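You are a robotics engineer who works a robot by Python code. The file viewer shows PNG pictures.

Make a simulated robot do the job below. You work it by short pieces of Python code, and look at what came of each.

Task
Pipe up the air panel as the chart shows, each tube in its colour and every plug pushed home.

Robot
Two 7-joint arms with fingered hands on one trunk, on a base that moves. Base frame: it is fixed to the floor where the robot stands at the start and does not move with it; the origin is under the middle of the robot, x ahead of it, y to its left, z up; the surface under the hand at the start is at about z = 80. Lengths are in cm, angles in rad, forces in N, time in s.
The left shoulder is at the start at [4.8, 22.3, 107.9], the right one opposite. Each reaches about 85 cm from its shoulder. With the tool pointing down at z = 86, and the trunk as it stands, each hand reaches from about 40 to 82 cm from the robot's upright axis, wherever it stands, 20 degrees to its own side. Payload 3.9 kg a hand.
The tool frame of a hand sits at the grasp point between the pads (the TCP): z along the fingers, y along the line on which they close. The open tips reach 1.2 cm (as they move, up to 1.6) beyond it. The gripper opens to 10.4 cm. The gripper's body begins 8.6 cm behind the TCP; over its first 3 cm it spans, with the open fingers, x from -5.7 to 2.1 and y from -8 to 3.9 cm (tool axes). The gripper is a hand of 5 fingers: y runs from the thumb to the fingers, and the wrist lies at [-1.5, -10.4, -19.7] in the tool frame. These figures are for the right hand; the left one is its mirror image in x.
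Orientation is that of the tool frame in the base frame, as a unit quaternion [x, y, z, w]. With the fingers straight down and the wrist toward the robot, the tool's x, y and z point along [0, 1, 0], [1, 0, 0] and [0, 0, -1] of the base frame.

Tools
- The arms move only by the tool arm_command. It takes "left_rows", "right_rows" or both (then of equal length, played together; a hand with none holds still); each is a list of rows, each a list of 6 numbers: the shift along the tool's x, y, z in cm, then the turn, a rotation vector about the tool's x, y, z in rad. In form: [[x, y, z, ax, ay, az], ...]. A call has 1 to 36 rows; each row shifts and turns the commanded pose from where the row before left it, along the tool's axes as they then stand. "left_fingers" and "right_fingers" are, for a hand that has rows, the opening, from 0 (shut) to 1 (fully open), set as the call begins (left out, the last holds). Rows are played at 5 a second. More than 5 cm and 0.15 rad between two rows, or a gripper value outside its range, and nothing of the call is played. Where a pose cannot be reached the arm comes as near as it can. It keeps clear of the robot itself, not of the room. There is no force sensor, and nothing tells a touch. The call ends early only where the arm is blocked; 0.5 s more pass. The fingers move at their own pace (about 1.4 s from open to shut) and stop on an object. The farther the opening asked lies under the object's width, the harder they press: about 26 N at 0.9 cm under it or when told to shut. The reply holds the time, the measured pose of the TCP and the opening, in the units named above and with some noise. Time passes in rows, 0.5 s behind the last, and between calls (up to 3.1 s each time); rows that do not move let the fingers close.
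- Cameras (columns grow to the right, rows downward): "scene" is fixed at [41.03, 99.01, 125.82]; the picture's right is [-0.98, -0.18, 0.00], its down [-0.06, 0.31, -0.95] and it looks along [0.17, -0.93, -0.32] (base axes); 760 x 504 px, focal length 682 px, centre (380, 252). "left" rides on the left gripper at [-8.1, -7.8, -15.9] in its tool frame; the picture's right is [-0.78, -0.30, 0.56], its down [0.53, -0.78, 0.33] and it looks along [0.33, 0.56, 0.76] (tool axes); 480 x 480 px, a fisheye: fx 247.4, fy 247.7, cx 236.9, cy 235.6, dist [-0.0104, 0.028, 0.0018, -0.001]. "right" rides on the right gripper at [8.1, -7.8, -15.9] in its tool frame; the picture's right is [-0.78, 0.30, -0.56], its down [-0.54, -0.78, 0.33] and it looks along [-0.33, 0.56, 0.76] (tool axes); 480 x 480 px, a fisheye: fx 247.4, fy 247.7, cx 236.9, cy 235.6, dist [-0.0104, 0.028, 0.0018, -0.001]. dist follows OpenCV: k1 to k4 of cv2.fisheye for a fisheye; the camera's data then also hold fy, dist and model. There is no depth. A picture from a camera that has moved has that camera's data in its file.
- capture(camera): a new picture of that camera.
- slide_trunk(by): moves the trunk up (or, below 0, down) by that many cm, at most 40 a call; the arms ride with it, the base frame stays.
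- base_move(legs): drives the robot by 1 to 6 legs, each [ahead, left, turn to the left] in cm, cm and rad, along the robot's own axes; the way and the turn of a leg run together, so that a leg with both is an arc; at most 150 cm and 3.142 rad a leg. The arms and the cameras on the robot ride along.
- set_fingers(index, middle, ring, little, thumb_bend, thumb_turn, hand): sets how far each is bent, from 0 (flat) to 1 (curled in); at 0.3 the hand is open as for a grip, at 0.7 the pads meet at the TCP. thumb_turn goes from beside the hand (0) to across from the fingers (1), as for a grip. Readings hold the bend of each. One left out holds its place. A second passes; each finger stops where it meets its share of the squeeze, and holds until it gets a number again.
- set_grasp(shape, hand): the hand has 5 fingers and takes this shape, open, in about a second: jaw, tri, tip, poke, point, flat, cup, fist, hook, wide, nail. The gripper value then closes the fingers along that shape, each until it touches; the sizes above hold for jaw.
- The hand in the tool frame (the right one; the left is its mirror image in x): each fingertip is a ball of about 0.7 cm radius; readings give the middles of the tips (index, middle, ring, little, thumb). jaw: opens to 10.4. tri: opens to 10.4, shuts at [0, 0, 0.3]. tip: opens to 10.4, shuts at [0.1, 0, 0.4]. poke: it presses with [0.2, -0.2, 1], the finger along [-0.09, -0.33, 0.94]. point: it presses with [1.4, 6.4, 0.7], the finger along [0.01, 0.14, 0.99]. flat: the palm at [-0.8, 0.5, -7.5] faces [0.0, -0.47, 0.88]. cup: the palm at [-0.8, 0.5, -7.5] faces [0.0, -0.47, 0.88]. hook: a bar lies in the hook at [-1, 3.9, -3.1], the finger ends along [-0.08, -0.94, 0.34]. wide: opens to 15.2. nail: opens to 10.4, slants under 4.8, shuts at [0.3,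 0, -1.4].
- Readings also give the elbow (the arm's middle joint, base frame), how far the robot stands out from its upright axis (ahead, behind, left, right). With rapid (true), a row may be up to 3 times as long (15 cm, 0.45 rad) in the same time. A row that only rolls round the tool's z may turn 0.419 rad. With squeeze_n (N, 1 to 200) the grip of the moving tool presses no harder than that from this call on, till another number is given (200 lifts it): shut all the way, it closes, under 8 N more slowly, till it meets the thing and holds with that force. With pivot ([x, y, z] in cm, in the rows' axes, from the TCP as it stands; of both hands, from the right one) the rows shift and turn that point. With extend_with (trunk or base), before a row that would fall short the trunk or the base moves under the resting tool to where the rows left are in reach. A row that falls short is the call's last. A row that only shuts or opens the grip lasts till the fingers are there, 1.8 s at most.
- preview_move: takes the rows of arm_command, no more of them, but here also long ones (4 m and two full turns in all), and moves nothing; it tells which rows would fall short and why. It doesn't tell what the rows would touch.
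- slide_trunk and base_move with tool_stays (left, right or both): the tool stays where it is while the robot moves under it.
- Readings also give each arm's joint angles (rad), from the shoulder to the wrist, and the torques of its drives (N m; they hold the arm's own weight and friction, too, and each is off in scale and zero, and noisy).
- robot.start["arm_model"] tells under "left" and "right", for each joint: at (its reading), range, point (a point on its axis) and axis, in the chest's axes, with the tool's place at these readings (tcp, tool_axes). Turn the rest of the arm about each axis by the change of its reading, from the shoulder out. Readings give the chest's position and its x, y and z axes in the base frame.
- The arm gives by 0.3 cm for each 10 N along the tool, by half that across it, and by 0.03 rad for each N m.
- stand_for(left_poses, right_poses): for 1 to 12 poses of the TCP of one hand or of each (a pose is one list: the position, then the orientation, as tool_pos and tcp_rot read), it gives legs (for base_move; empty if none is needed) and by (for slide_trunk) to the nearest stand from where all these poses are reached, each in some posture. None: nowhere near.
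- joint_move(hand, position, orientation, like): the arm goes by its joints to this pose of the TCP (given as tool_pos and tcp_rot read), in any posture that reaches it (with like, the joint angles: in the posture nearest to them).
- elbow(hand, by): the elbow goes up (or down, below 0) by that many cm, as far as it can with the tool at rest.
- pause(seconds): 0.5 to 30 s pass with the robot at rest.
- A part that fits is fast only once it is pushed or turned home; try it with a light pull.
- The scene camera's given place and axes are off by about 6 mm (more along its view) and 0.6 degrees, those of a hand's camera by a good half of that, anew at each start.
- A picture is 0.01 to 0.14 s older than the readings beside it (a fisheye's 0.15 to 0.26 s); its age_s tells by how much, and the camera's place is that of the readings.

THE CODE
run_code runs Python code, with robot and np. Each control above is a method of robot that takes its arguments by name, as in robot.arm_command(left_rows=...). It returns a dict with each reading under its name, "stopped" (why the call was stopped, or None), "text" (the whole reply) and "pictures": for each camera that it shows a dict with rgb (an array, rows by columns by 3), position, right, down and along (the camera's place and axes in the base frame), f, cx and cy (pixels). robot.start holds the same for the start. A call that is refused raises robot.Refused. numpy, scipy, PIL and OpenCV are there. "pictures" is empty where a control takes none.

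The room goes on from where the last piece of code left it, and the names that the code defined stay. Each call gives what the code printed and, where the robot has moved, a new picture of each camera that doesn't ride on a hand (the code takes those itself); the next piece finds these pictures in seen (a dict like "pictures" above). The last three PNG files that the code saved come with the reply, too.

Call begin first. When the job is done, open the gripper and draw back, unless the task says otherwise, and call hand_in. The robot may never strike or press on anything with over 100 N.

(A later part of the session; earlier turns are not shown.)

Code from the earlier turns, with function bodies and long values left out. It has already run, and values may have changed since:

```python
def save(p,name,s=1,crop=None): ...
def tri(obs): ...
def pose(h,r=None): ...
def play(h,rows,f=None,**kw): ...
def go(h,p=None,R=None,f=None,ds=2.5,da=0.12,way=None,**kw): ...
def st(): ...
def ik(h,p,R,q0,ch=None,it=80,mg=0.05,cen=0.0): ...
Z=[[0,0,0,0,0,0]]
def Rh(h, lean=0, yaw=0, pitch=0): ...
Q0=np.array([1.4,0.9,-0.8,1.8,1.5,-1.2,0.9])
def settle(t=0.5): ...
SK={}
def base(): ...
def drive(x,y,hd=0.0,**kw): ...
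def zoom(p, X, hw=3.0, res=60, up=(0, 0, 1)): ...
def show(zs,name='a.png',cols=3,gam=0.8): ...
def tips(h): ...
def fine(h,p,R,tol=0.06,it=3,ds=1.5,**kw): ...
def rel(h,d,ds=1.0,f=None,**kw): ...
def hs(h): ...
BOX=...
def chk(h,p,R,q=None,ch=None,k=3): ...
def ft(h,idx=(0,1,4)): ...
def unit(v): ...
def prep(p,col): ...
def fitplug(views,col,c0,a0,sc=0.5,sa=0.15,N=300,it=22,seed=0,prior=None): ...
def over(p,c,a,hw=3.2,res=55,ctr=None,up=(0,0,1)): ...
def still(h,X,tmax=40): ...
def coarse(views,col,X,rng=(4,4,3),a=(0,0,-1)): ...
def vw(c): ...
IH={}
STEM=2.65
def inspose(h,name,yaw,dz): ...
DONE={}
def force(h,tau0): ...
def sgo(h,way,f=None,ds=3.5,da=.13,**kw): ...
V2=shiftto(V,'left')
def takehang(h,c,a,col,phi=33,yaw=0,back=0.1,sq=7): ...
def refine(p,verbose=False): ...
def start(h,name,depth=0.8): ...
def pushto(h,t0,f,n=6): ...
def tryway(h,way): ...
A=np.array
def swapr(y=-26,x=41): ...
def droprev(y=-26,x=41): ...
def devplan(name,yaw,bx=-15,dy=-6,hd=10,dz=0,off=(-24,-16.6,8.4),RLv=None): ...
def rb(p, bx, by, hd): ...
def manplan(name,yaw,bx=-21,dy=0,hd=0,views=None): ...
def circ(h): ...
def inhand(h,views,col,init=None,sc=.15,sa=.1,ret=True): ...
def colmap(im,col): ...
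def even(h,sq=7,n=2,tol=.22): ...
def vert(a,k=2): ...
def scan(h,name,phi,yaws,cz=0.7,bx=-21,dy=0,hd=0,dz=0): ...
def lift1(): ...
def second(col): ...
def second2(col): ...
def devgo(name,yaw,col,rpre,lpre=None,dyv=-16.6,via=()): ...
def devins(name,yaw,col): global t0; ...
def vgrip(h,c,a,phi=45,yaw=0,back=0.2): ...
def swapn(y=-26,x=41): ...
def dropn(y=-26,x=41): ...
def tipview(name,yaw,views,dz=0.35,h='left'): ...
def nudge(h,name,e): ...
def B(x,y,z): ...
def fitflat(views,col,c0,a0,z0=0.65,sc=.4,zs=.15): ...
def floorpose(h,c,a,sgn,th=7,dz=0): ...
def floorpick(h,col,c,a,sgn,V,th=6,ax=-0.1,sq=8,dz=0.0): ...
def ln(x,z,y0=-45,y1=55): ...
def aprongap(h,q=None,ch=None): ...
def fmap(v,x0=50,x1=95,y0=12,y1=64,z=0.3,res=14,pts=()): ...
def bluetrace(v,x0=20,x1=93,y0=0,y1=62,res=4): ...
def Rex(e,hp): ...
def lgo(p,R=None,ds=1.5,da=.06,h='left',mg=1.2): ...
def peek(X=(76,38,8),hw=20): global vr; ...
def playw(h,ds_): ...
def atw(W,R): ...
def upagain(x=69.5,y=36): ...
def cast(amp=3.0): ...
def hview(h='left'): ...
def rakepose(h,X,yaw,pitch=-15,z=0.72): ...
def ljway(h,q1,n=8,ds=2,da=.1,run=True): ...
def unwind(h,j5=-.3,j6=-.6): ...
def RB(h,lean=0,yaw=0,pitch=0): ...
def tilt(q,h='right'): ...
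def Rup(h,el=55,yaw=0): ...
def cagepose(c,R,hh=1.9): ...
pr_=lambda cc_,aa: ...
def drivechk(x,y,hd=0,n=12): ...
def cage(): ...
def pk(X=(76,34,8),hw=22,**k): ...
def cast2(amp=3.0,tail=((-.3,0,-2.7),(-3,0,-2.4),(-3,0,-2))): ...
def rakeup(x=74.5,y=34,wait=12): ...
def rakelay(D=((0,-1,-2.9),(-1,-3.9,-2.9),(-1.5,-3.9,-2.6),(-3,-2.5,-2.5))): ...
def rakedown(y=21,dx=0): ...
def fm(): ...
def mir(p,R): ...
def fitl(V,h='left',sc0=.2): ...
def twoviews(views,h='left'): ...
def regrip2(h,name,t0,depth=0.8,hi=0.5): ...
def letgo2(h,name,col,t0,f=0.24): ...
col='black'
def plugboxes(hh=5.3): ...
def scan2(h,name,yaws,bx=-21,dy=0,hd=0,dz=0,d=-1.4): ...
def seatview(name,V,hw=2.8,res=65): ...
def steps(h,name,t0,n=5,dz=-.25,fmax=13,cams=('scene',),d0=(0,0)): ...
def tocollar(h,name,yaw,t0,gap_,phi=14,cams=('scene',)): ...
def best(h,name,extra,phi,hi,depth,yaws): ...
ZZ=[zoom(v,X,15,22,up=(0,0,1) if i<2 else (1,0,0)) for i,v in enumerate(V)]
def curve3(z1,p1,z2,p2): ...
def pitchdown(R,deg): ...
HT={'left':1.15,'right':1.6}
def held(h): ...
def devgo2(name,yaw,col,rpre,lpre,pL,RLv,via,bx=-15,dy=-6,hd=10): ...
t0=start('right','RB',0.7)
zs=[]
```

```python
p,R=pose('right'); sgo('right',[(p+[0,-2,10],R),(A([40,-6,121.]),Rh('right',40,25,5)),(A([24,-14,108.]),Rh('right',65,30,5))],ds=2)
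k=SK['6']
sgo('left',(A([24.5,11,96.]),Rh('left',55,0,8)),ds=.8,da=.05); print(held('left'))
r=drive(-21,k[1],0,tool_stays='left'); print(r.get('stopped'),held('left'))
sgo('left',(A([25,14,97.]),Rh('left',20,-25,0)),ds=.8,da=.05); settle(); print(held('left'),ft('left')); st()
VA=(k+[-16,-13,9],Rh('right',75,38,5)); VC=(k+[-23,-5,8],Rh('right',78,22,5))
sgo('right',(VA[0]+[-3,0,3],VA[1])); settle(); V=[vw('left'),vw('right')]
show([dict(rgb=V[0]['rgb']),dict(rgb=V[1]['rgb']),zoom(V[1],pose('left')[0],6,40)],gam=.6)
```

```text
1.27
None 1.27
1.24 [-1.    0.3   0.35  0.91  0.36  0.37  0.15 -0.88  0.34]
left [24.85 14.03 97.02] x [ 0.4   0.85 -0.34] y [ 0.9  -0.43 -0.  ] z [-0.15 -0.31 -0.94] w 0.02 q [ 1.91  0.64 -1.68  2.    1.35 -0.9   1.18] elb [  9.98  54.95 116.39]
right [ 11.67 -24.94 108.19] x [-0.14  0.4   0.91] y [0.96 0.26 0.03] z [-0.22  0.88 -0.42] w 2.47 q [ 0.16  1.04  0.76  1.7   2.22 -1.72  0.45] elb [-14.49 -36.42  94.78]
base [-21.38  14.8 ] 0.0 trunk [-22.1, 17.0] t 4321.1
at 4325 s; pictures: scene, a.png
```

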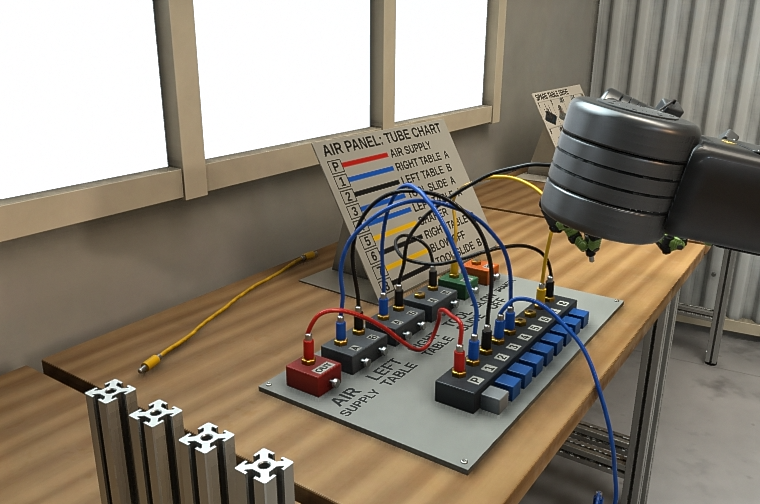

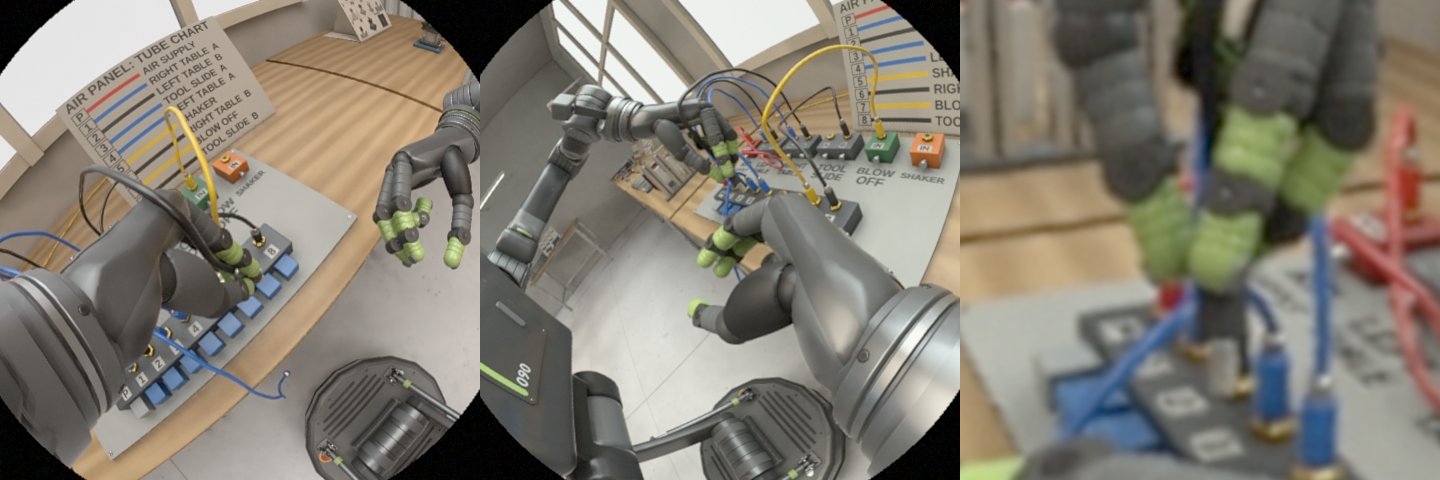

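```python
pl,Rl=pose('left'); V1=vw('right'); sc=vw('scene')
sgo('right',(pl+[-18,-4,0],Rh('right',80,20,5))); settle(); V2=vw('right')
sgo('right',(pl+[-7,-13,0],Rh('right',80,42,5))); settle(); V3=vw('right')
ZZ=[zoom(v,pl+Rl[:,2]*1.5,4,55) for v in (V2,V3,sc)]; show(ZZ,gam=.5); print(tips('left')[[0,1,4]],ft('left'))
```

```text
Traceback (most recent call last):
  File "code368", line 2, in <module>
    sgo('right',(pl+[-18,-4,0],Rh('right',80,20,5))); settle(); V2=vw('right')
    ~~~^^^^^^^^^^^^^^^^^^^^^^^^^^^^^^^^^^^^^^^^^^^^^
  File "code62", line 24, in sgo
    if w[0]<0 or gp[0]<1.5 or 'every' not in tx: raise RuntimeError('not moved: %s %s %s'%(w,gp,tx[:250]))
                                                 ^^^^^^^^^^^^^^^^^^^^^^^^^^^^^^^^^^^^^^^^^^^^^^^^^^^^^^^^^
RuntimeError: not moved: (11.6, 'table', 'fa3', [12.4, 3.1, 96.4]) (12.2, 'tIP', 'iDIP') right hand would fall short: row 1 (row 1: joint 4 at its end (1 is at the shoulder); short by 1.5 cm and 0.052 rad; the last pose is in reach with the trunk moved by 5.0 cm; with extend_with the robot looks for a place from which the rows are in rea
at 4325 s; pictures: scene
```

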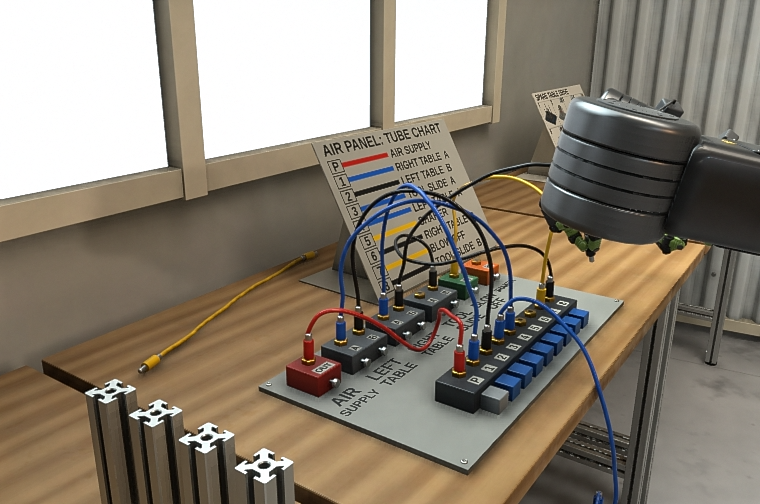

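```python
sgo('right',(pl+[-12,-4,-2],Rh('right',82,10,5))); settle(); V2=vw('right')
sgo('right',(pl+[-5,-12,-1],Rh('right',82,45,5))); settle(); V3=vw('right')
ZZ=[zoom(v,pl+Rl[:,2]*1.5,4,55) for v in (V2,V3,sc)]; show(ZZ,gam=.5); print(tips('left')[[0,1,4]],ft('left'),[v['position']-pl for v in (V2,V3)])
```

```text
[[24.59 13.07 97.08]
 [25.39 14.67 96.41]
 [23.97 14.56 96.7 ]] [-1.    0.3   0.35  0.91  0.36  0.37  0.15 -0.88  0.34] [array([-18.2 , -19.27,   8.21]), array([ -1.09, -28.33,   8.78])]
at 4329 s; pictures: scene, a.png
```

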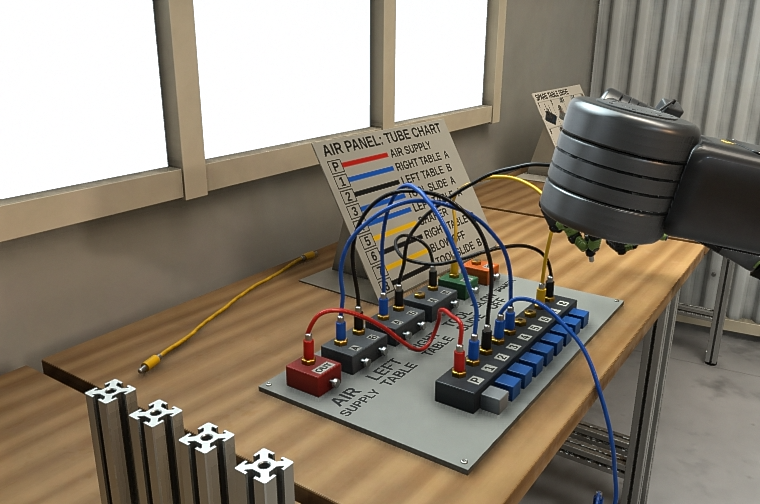

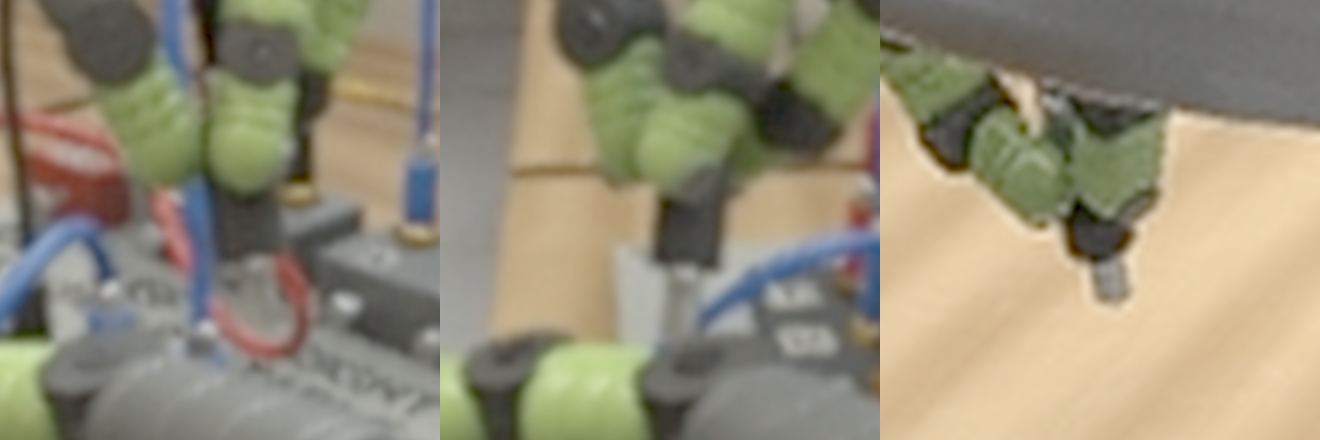

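```python
tp,e1=tri([(ZZ[0],(256,322)),(ZZ[1],(238,338)),(ZZ[2],(232,300))]); bb,e2=tri([(ZZ[0],(247,256)),(ZZ[1],(248,263)),(ZZ[2],(222,248))]); print(tp,e1,bb,e2,unit(tp-bb))
a0=unit(unit(tp-bb)+A([0,0,-1.])); c0=bb-1.3*a0; VV=[V2,V3,sc]
for v in VV: prep(v,col)
rs=[fitplug(VV,col,c0,a0,.15,.1,seed=s_,it=18) for s_ in (0,1,2)]
for c,a,s_ in rs: print(c+STEM*a,a,s_,Rl.T@(c-pl),Rl.T@a)
c,a,s_=max(rs,key=lambda r:r[2].mean()); show([over(v,c,a) for v in VV],gam=.5)
```

```text
[24.82 12.67 93.75] [0.1  0.16 0.1 ] [24.96 13.09 94.93] [0.06 0.2  0.17] [-0.11 -0.33 -0.94]
[24.86 12.51 93.65] [-0.14 -0.38 -0.92] [0.35 0.49 0.24] [0.01 0.55 0.99] [-0.06  0.03  1.  ]
[24.86 12.51 93.65] [-0.14 -0.38 -0.92] [0.35 0.49 0.24] [0.01 0.55 0.99] [-0.06  0.03  1.  ]
[24.86 12.47 93.67] [-0.14 -0.39 -0.91] [0.34 0.48 0.24] [-0.01  0.55  0.99] [-0.07  0.04  1.  ]
at 4329 s; pictures: a.png
```

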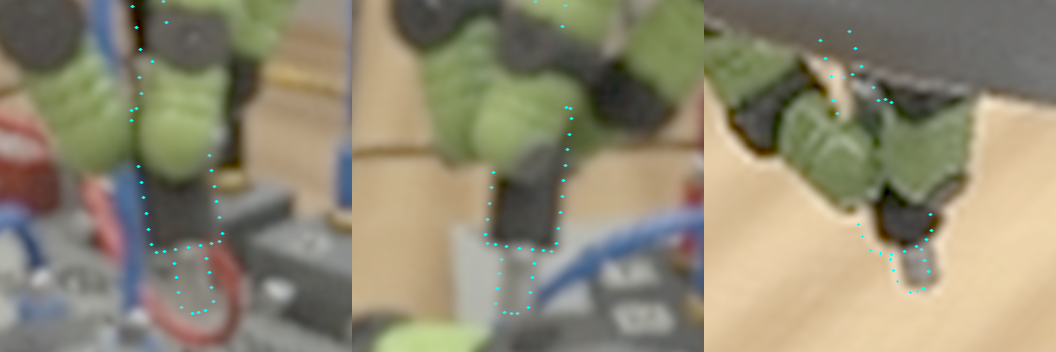

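```python
IH['left']=(A([0,.42,1.0]),unit([-.05,.03,1]))
scan2('left','6',(-30,-15,0,15,30))
VA=(k+[-15,-12,6],Rh('right',75,38,5)); VC=(k+[-22,-4,5],Rh('right',78,22,5)); manplan('6',-15,views=(VA,VC))
```

```text
left 6 -30 [ 1.46  0.42 -1.37  1.76  0.92 -1.31  0.8 ] 0.0 [(1.4, 'p7', 'iDIP'), (1.5, 't7', 'iPIP'), (2.3, 'manif', 'iDIP'), (4.0, 't4', 'lDIP')]
left 6 -15 [ 1.51  0.37 -1.44  1.76  0.85 -1.43  1.11] 0.0 [(1.9, 'p7', 'iDIP'), (2.2, 't7', 'iPIP'), (2.3, 'manif', 'iDIP'), (3.5, 't4', 'lDIP')]
left 6 0 [ 1.57  0.3  -1.52  1.72  0.85 -1.56  1.4 ] 0.0 [(2.3, 'manif', 'iDIP'), (2.4, 'p7', 'iDIP'), (2.9, 't7', 'iDIP'), (3.4, 't4', 'lDIP')]
left 6 15 [ 1.64  0.22 -1.59  1.65  0.91 -1.66  1.66] 0.0 [(2.3, 'manif', 'iDIP'), (2.5, 't4', 'lPIP'), (2.8, 'p7', 'tIP'), (3.2, 't7', 'tIP')]
left 6 30 [ 1.69  0.13 -1.66  1.55  1.02 -1.75  1.9 ] 0.0 [(2.0, 'p7', 'tIP'), (2.2, 't4', 'lPIP'), (2.3, 'manif', 'iDIP'), (2.4, 't7', 'tIP')]
L [32.18 14.89 88.65] [ 1.57  0.37 -1.45  1.76  0.9  -1.44  1.12] 0.0 [(2.3, 'p7', 'iDIP'), (2.4, 't7', 'iDIP'), (4.1, 'manif', 'iDIP')]
  R [17.57  2.84 90.59] [ 0.34  0.67 -0.17  1.88  1.98 -1.25  0.27] 0.0 [(5.8, 'plate', 'lPIP'), (6.4, 'table', 'lPIP')] (10.3, 'cam', 'iPIP') az -118 D 35 vis 1.4
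  R [10.57 10.84 89.59] [ 0.08  0.9  -0.45  2.33  1.65 -0.49  0.56] 0.0 [(6.7, 'table', 'lPIP'), (9.6, 'plate', 'lMCP')] (10.7, 'cam', 'iMCP') az -142 D 36 vis 1.8
at 4329 s; pictures: none, as the robot has not moved
```

```python
sgo('right',(VA[0]+[0,-1,2],VA[1])); YW=-8
p,R=inspose('left','6',YW,2)
sgo('left',[(p+[-5,1,3.5],R),(p+[0,.5,2],R),(p,R)],ds=.7,da=.04); sgo('right',VA)
w=inspose('left','6',YW,0.7); sgo('left',w,ds=.4); fine('left',*w,it=2,tol=.08,ds=.3); print(held('left'))
V=twoviews((VA,VC)); fitl(V[1:])
```

```text
1.24
tip [ 0.01 -0.11  0.78] axis [ 0.03  0.03 -1.  ] [0.44 0.4 ] in hand [-0.19  0.39  0.89] [-0.02  0.05  1.  ] [-1.    0.3   0.35  0.91  0.36  0.37  0.15 -0.88  0.34]
at 4342 s; pictures: scene, a.png
```

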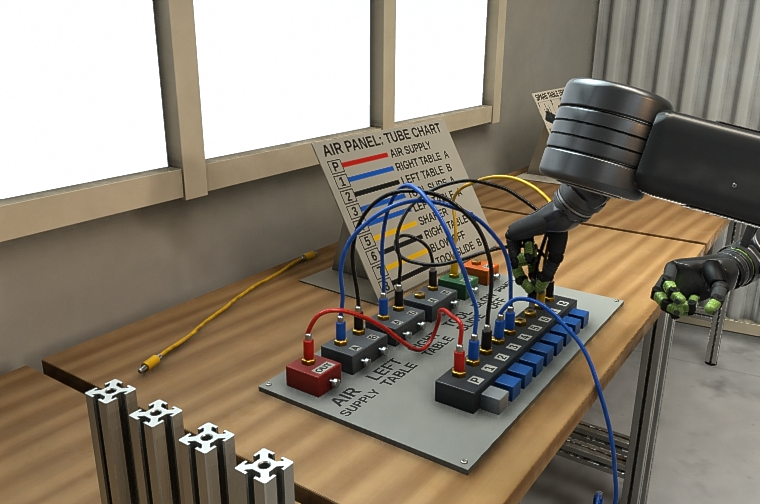

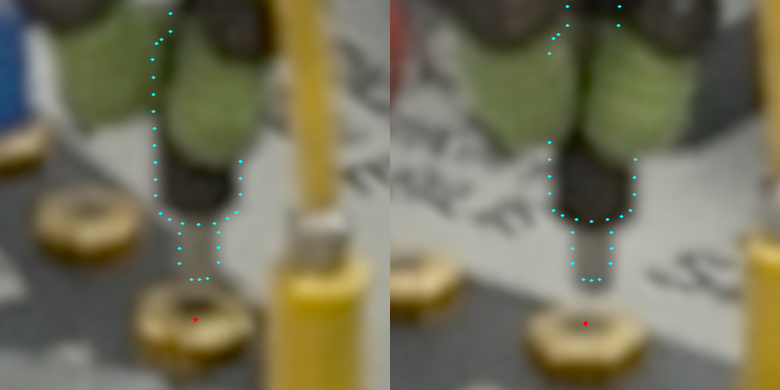

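```python
rel('left',[0,.1,-.3],.2); settle(); V=[refine(vw('right')),vw('scene')]; show(seatview('6',V),'b.png',gam=.5)
t0=start('left','6',0.7)
V=[refine(vw('right')),vw('scene')]; show(seatview('6',V)+seatview('7',V[:1]),gam=.5)
```

```text
0 tip [-0.07  0.02 -0.04] F [-0.5 -0.3 -0.7] [-1.    0.3   0.35  0.91  0.36  0.37  0.15 -0.88  0.34]
1 tip [-0.01 -0.05 -0.23] F [-0.9  0.4  3.4] [-1.    0.3   0.35  0.91  0.36  0.37  0.15 -0.88  0.34]
2 tip [-0.06  0.09 -0.39] F [-0.2  1.4  3.4] [-1.02  0.38  0.49  0.91  0.36  0.37  0.12 -0.83  0.28]
3 tip [ 0.19 -0.04 -0.63] F [-0.8  0.6  6.7] [-1.02  0.38  0.49  0.91  0.36  0.37  0.12 -0.83  0.28]
at 4350 s; pictures: scene, b.png, a.png
```

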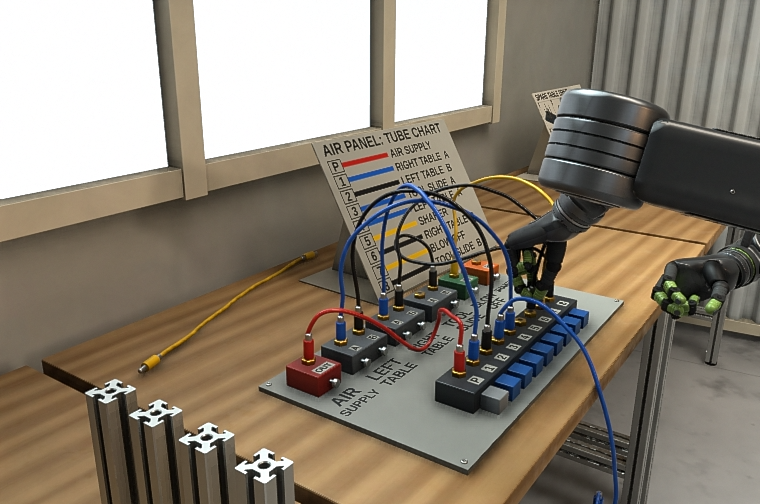

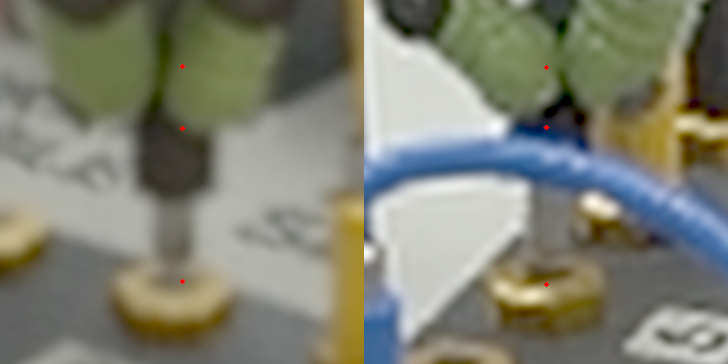

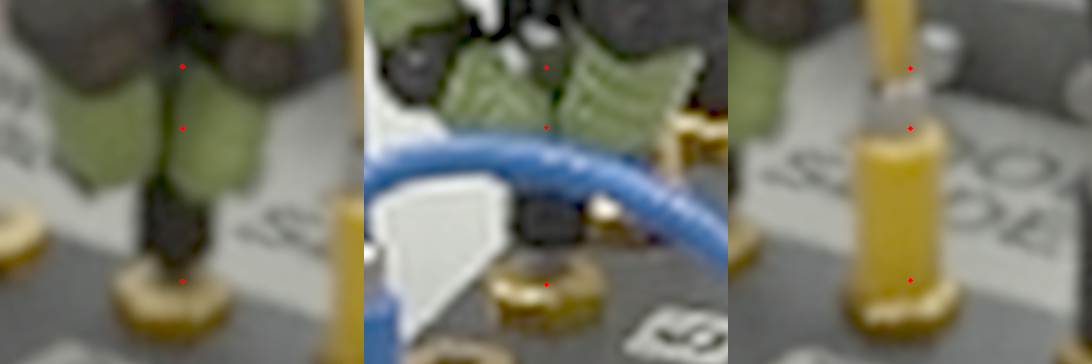

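```python
play('left',Z,squeeze_n=11); steps('left','6',t0,6,fmax=15.5,cams=('right','scene'))
```

```text
[-0.01  0.11 -0.68] [-1.   3.3  7.9] [-1.06  0.2   0.4   0.86  0.31  0.36  0.12 -0.83  0.28]
[-0.01  0.21 -0.79] [ 0.5  2.3 10.7] [-1.06  0.2   0.4   0.86  0.28  0.3   0.12 -0.83  0.28]
[ 0.01  0.13 -1.24] [ 0.6  2.8 10. ] [-1.06  0.2   0.4   0.86  0.28  0.3   0.12 -0.83  0.28]
[-0.12  0.14 -1.18] [ 0.3  2.6 12.5] [-1.06  0.2   0.4   0.86  0.28  0.3   0.12 -0.83  0.28]
[-0.08  0.12 -1.2 ] [-0.8  4.3 15.1] [-1.06  0.2   0.4   0.86  0.28  0.3   0.12 -0.83  0.28]
[-0.06  0.11 -1.22] [ 1.8  3.7 17.8] [-1.06  0.2   0.4   0.86  0.18  0.31  0.12 -0.83  0.28]
at 4357 s; pictures: scene, a.png
```

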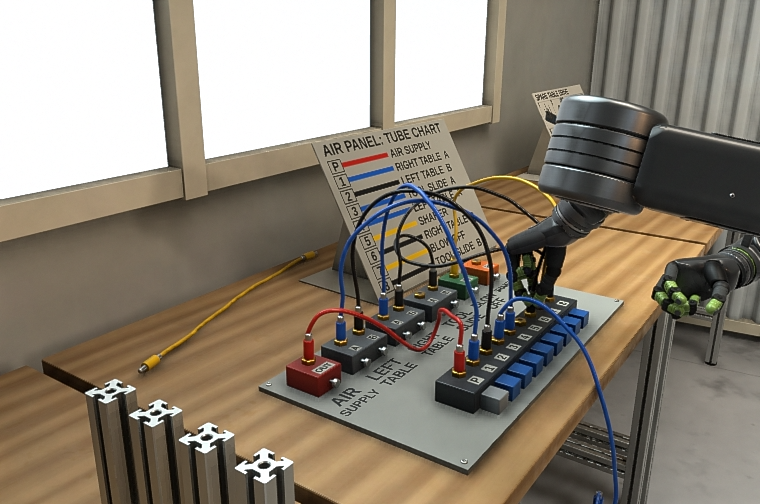

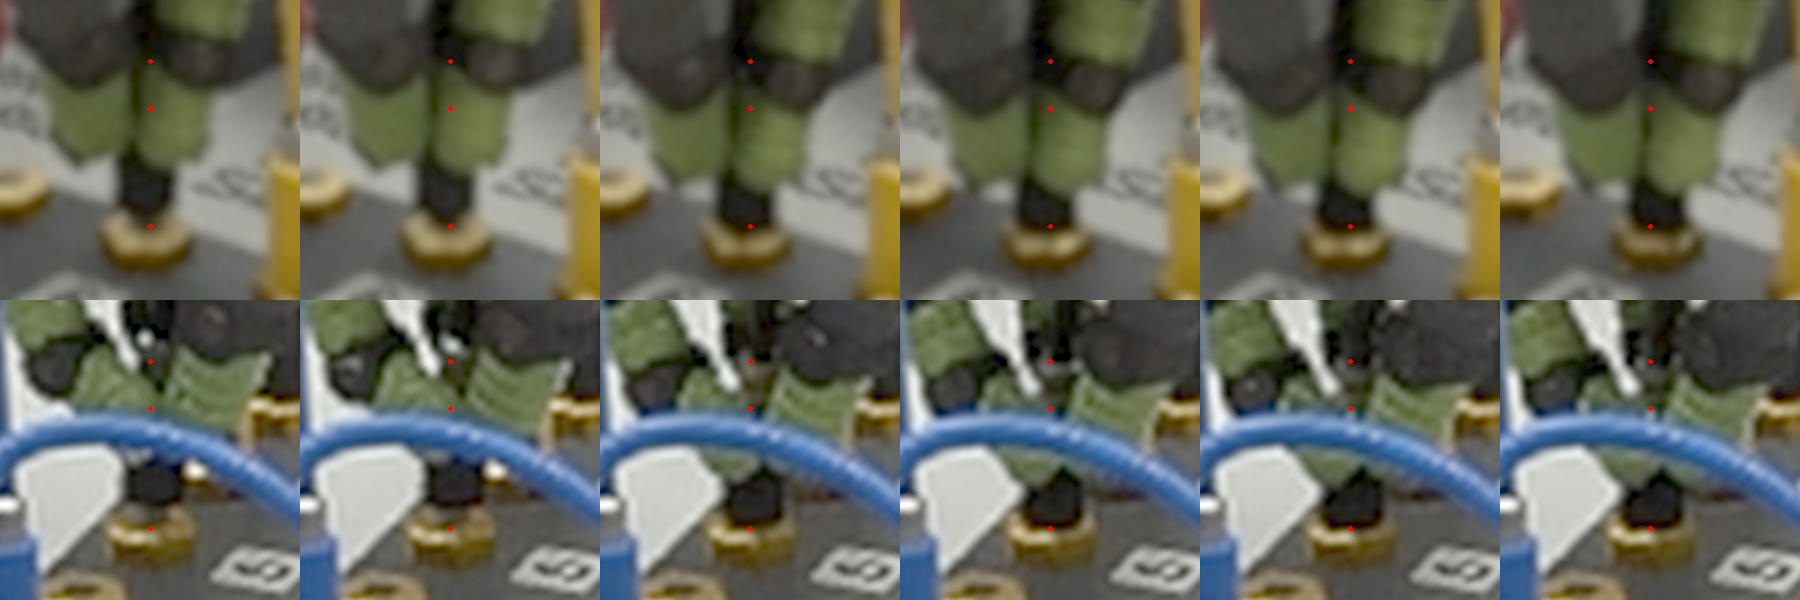

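```python
def release(h,name,col,t0,f=0.26):
    F=force(h,t0); z1=pose(h)[0][2]; rel(h,[0,0,max(0,F[2])*0.07],0.3); settle()
    for i in range(3):
        if force(h,t0)[2]<-4: break
        rel(h,[0,0,.2]); settle()
    print('pull',force(h,t0).round(1),'rose %.2f'%(pose(h)[0][2]-z1))
    F=pushto(h,t0,10); print('again',F.round(1),'%.2f'%(pose(h)[0][2]-z1)); rel(h,[0,0,max(0,F[2]-3)*0.06],0.3)
    play(h,Z,f); settle(1); print('open',ft(h),force(h,t0).round(1)); DONE[name]=col
release('left','6',col,t0); plugboxes()
V=[refine(vw('right')),vw('scene')]; show(seatview('6',V,3.6,55)+[zoom(vw('left'),k+[0,0,2],3.6,55,up=(1,0,0))],gam=.5)
```

```text
pull [ 1.4  2.  -7. ] rose 0.02
again [-0.  4. 12.] -0.02
open [-0.81  2.02  0.32  0.89  2.06  0.32  0.   -2.03  0.32] [-0.2  0.1  0.2]
at 4365 s; pictures: scene, a.png
```

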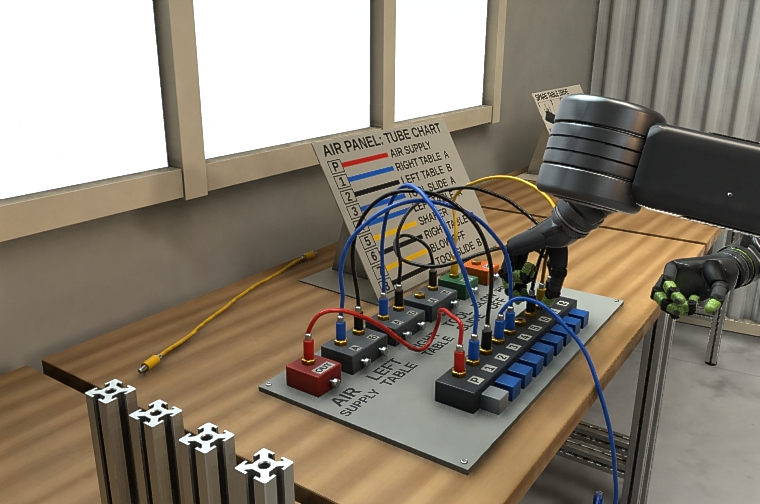

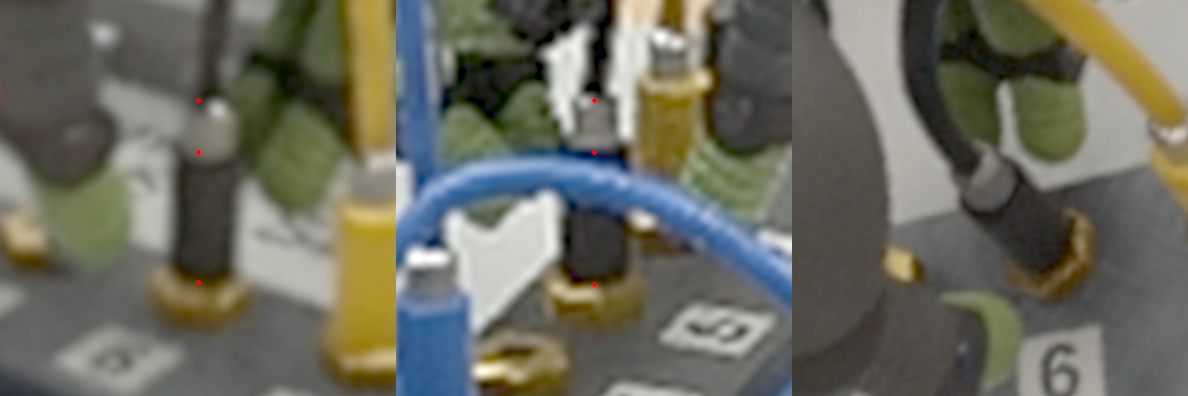

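```python
zs=[]
for d in ([0,2.5,2.5],[-1,2,4],[-4,1,4]):
    p,R=pose('left'); sgo('left',(p+d,R),ds=.6); settle(); zs.append(dict(rgb=vw('left')['rgb']))
zs+=[zoom(vw('right'),k+[4,4,12],18,13.34),zoom(vw('scene'),k+[4,4,12],18,13.34)]; show(zs,gam=.6)
```

```text
at 4374 s; pictures: scene, a.png
```

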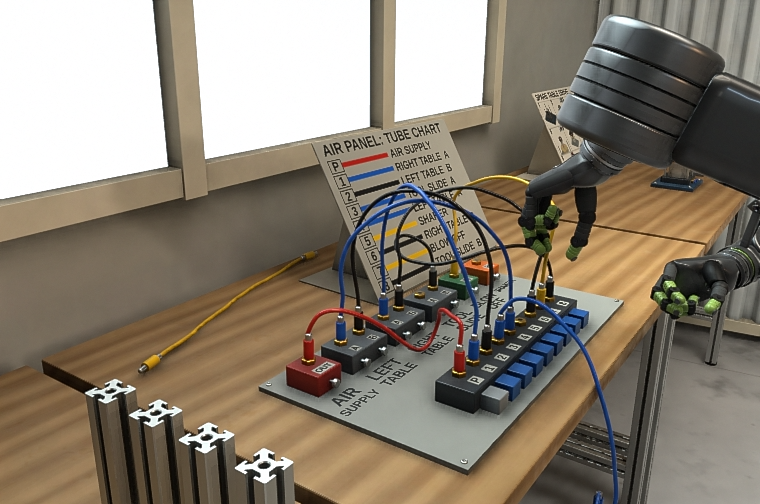

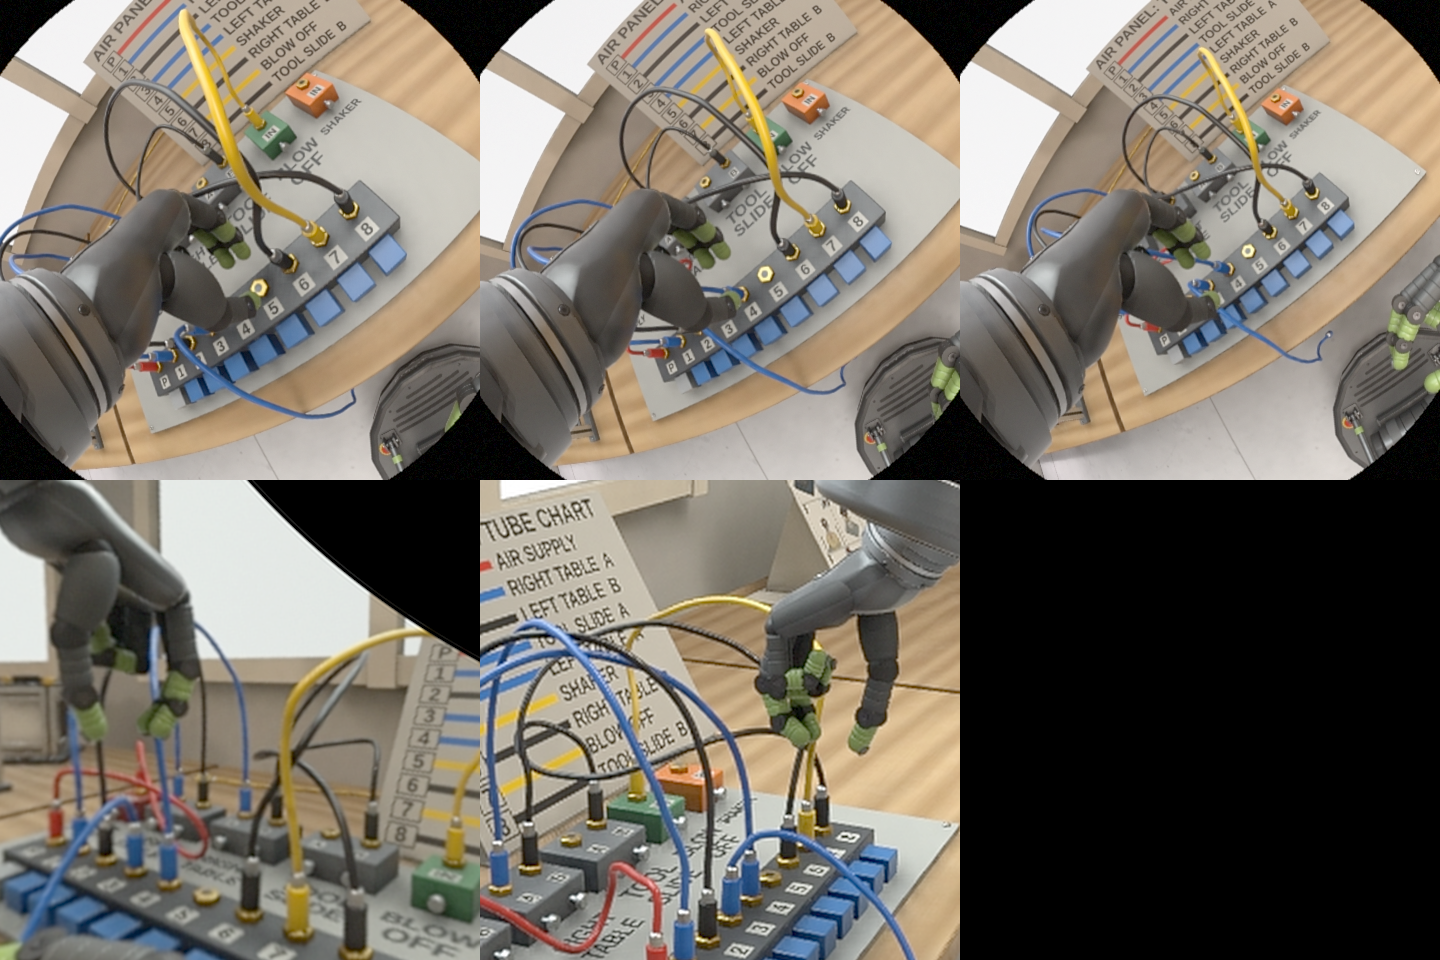

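```python
col='blue'
p,R=pose('left'); sgo('left',(A([18,30,106.]),Rh('left',30,-10,5)),ds=1.5)
drive(-42,20,0); HT['left']=1.6
sgo('right',(A([6,4,78.]),Rh('right',50,10,5)),f=.36); sgo('left',(A([5,36,80.]),Rh('left',50,-10,5)),f=.36); settle(2)
V=[vw('right'),vw('left'),vw('scene')]; X=A([15,20,60.]); ZZ=[zoom(v,X,14,17) for v in V]; show(ZZ,gam=.6); st()
```

```text
off by 0.44 cm 0.005 rad
left [ 4.8  35.95 79.79] x [ 0.11  0.63 -0.77] y [ 0.99 -0.11  0.06] z [-0.05 -0.77 -0.64] w 3.8 q [ 1.54  1.18 -2.02  1.96  1.1   0.02  1.23] elb [-22.51  71.73 106.04]
right [ 6.21  3.93 77.84] x [-0.11  0.63  0.77] y [0.99 0.1  0.06] z [-0.04  0.77 -0.64] w 3.62 q [ 0.24  0.66 -0.2   1.86  1.31 -0.9   0.36] elb [-31.62 -22.17  83.24]
base [-41.21  20.16] -0.4 trunk [-21.5, 17.6] t 4384.8
at 4385 s; pictures: scene, a.png
```

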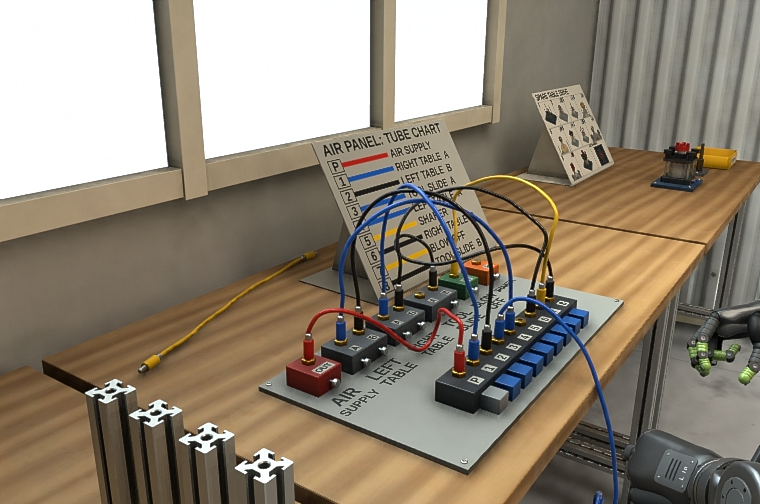

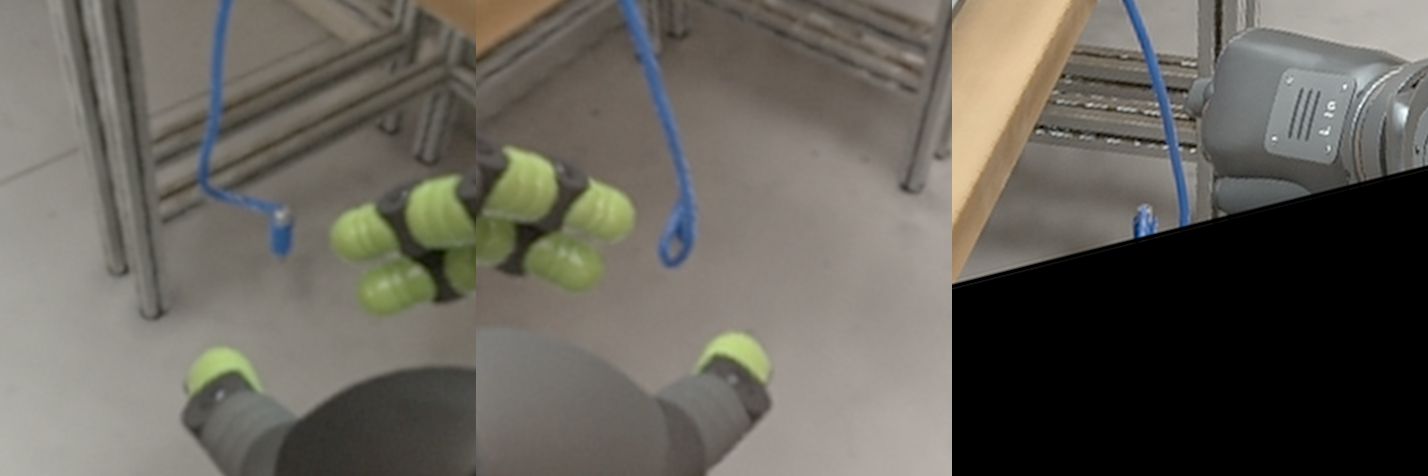

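```python
ct,e=tri([(ZZ[0],(282,213)),(ZZ[2],(193,210))]); print(ct,e); kk,e=tri([(ZZ[0],(204,185)),(ZZ[1],(196,260))]); print('bend',kk,e)
X0=ct-[0,0,2]
for yw in (-30,0,30):
  for ph in (20,28):
    p,R=vgrip('right',X0,A([0,0,-1.]),ph,yw,0.6); q,n=ik('right',p,R,Q0,cen=.4); print(yw,ph,p,q,round(n,3),chk('right',p,R,q,k=2),aprongap('right',q))
print(BOX['table'])
```

```text
[17.79 19.39 61.09] [0.09 0.09]
bend [15.06 23.64 61.41] [0.06 0.06]
-30 20 [17.72 19.28 60.05] [ 0.68  0.05 -0.87  1.13 -0.15 -1.04  1.57] 0.0 [(1.7, 'table', 'palm'), (9.6, 'plate', 'cam')] 4.7
-30 28 [17.7  19.24 60.03] [ 0.6   0.07 -0.79  1.18 -0.19 -0.9   1.59] 0.0 [(2.7, 'table', 'palm'), (10.8, 'plate', 'cam')] 6.0
0 20 [17.79 19.26 60.05] [ 0.79  0.21 -1.    1.11  0.39 -0.72  0.97] 0.0 [(0.0, 'table', 'palm'), (9.2, 'plate', 'palm')] 6.6
0 28 [17.79 19.21 60.03] [ 0.76  0.24 -0.97  1.09  0.54 -0.59  0.9 ] 0.0 [(0.7, 'table', 'palm'), (9.9, 'plate', 'palm')] 6.7
30 20 [17.85 19.28 60.05] [ 0.89  0.16 -0.91  0.81  1.16 -0.71 -0.17] 0.0 [(-1.2, 'table', 'palm2'), (5.2, 'plate', 'wrist')] 1.1
30 28 [17.88 19.24 60.03] [ 0.89  0.1  -0.75  0.66  1.32 -0.79 -0.4 ] 0.0 [(-1.2, 'table', 'palm2'), (4.4, 'plate', 'wrist')] -0.1
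([19.5, -200, 72], [87, 200, 80.1])
at 4385 s; pictures: none, as the robot has not moved
```

```python
BOX['table']=([19.7,-200,76.8],[87,200,80.1]); BOX['apron']=([22.4,-200,72.5],[27,200,77])
V=[]
sgo('left',(X0+[-9,14,3],Rh('left',60,15,5)),ds=2)
sgo('right',(X0+[-5,-10,1],Rh('right',60,-15)),ds=2); print(still('right',X0)); V+=[vw('right'),vw('left')]
sgo('right',(X0+[-3,-7,1],Rh('right',40,5)),ds=2); settle(); V+=[vw('right')]
c0,q=coarse(V,col,X0); c,a,s_=fitplug(V,col,c0,[0,0,-1],0.4,.15); print(c0,q,c,a,s_); show([over(v,c,a) for v in V],gam=.6); st()
```

```text
off by 0.48 cm 0.004 rad
(3, 0.092)
[18.04 19.64 59.09] 0.8847097357114156 [17.89 19.48 58.95] [ 0.05  0.02 -1.  ] [0.36 0.41 0.51]
left [ 8.8  33.63 62.29] x [-0.13  0.49 -0.86] y [0.94 0.33 0.04] z [ 0.31 -0.81 -0.5 ] w 3.8 q [ 0.21  0.59 -0.64  1.49  0.44 -0.06  1.31] elb [-32.59  59.67  81.85]
right [14.93 12.46 59.98] x [-0.06  0.76  0.64] y [1.   0.08 0.  ] z [-0.05  0.64 -0.77] w 3.62 q [ 0.51  0.26 -0.46  1.14  1.06 -0.67  0.09] elb [-23.13  -9.77  80.61]
base [-41.21  20.16] -0.4 trunk [-21.5, 17.6] t 4395.4
at 4395 s; pictures: scene, a.png
```

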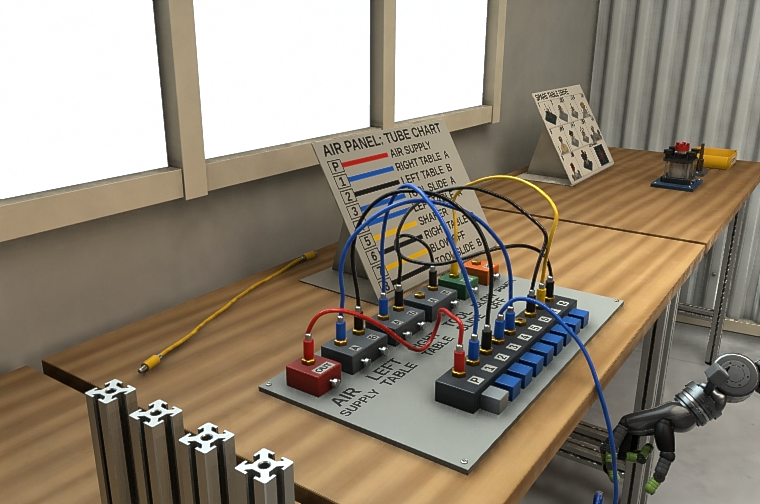

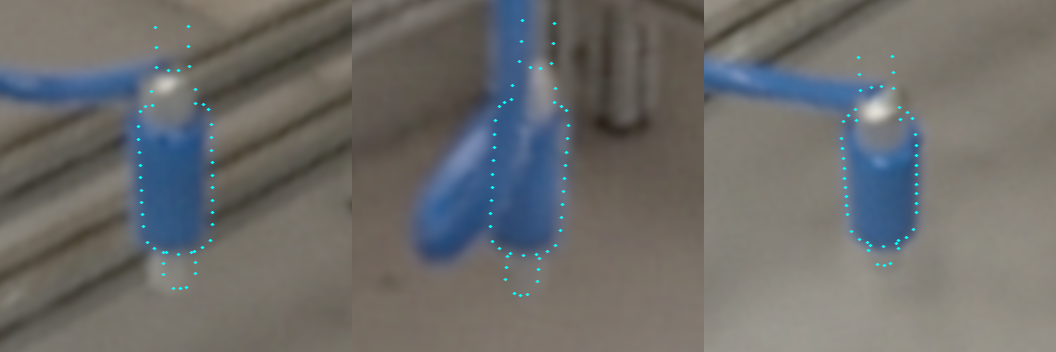

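```python
V=[vw('right'),vw('left'),vw('scene')]
save(V[0],'a.png',1.5); save(V[1],'b.png',1.5); save(V[2],'c.png',1.5)
print(pose('right'),pose('left'),base())
```

```text
(array([14.93, 12.46, 59.98]), array([[-0.06,  1.  , -0.05],
       [ 0.76,  0.08,  0.64],
       [ 0.64,  0.  , -0.77]])) (array([ 8.8 , 33.63, 62.29]), array([[-0.13,  0.94,  0.31],
       [ 0.49,  0.33, -0.81],
       [-0.86,  0.04, -0.5 ]])) [-41.21  20.16  -0.01]
at 4395 s; pictures: a.png, b.png, c.png
```

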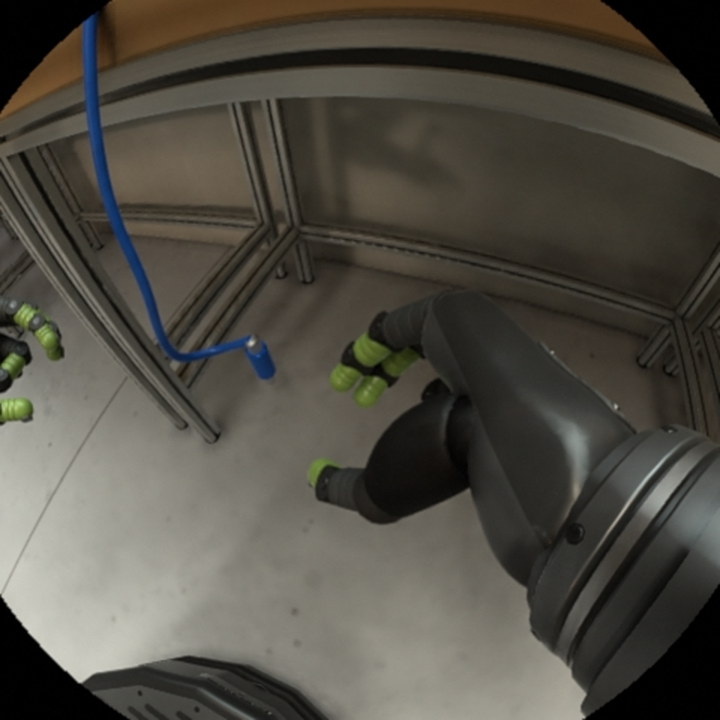

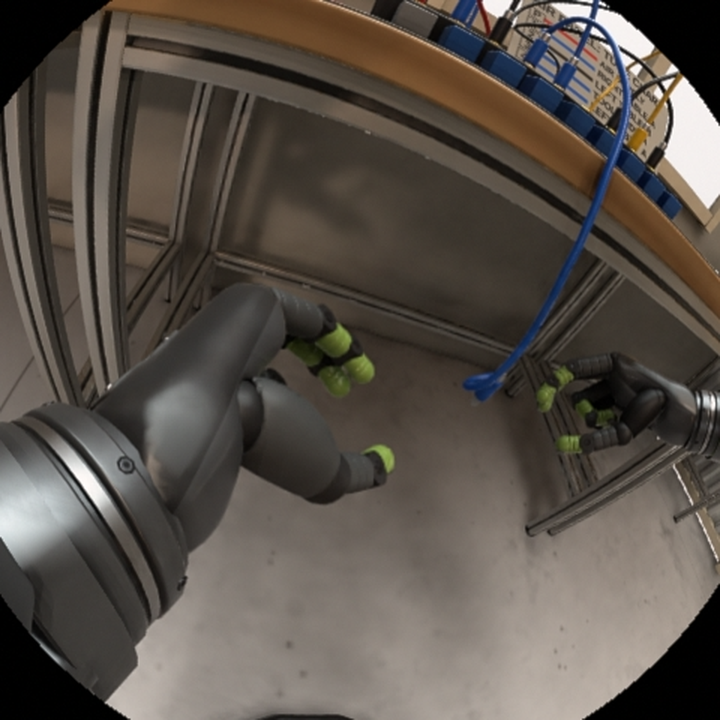

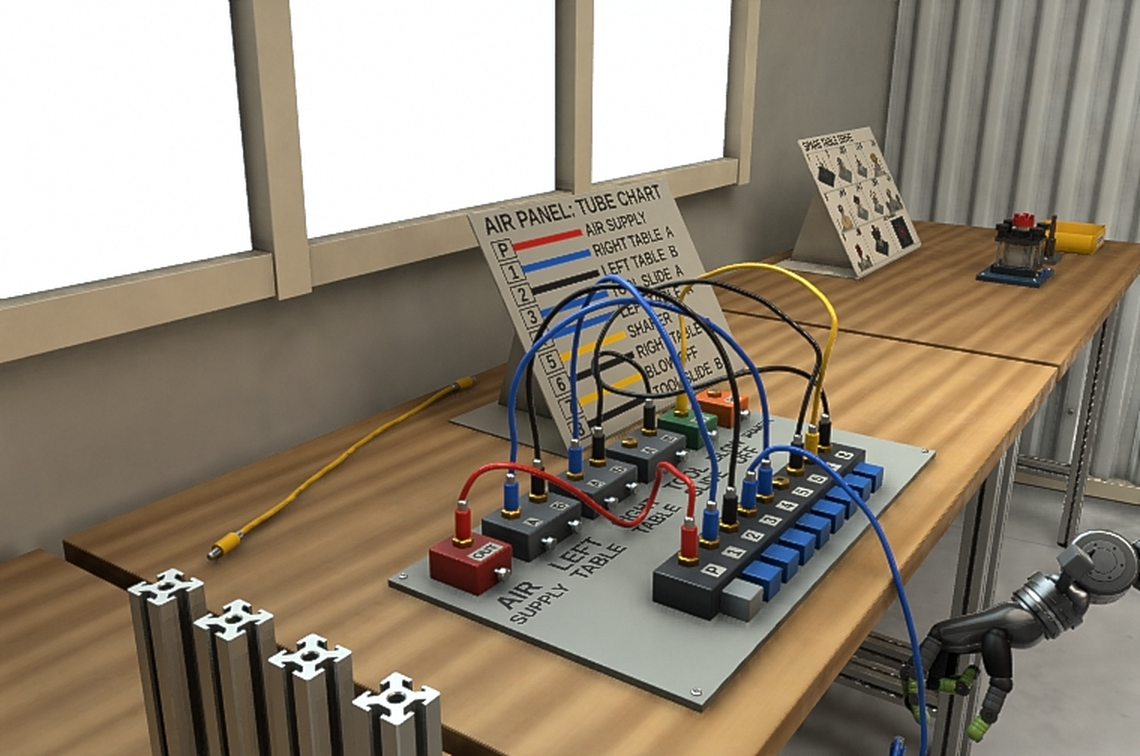

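```python
col='blue'
V=V[:2]
c1,a1,sc=fitplug(V,col,c,a,.3,.1); print(c,a,c1,a1,sc)
zs=[over(p,c1,a1) for p in V]
p,R=vgrip('right',c1,vert(a1),24,5,.6); print(p,chk('right',p,R,k=4))
show(zs,gam=.6)
```

```text
[17.89 19.48 58.95] [ 0.05  0.02 -1.  ] [17.93 19.46 58.91] [ 0.06  0.04 -1.  ] [0.53 0.43]
[17.93 19.3  59.86] [(2.4, 'apron', 'palm'), (4.8, 'table', 'flange'), (9.5, 'plate', 'palm'), (10.7, 'sol', 'palm')]
at 4395 s; pictures: a.png
```

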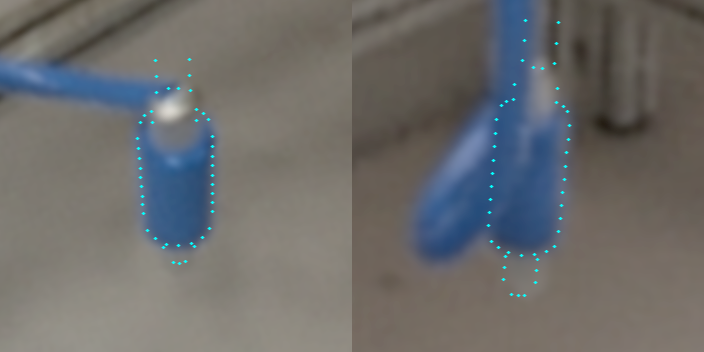

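```python
c,a=c1,a1
zs=takehang('right',c,vert(a),col,phi=24,yaw=5,back=0.5)
zs.append(zoom(vw('left'),c,3.2,55))
show(zs,gam=.6); print(held('right'))
```

```text
servo [-0.1  -0.21  0.08] [0.52]
held right 0.52 [ 0.91  0.9   0.36 -0.9   0.78  0.39 -0.04 -1.29  0.29]
2.19
at 4402 s; pictures: scene, a.png
```

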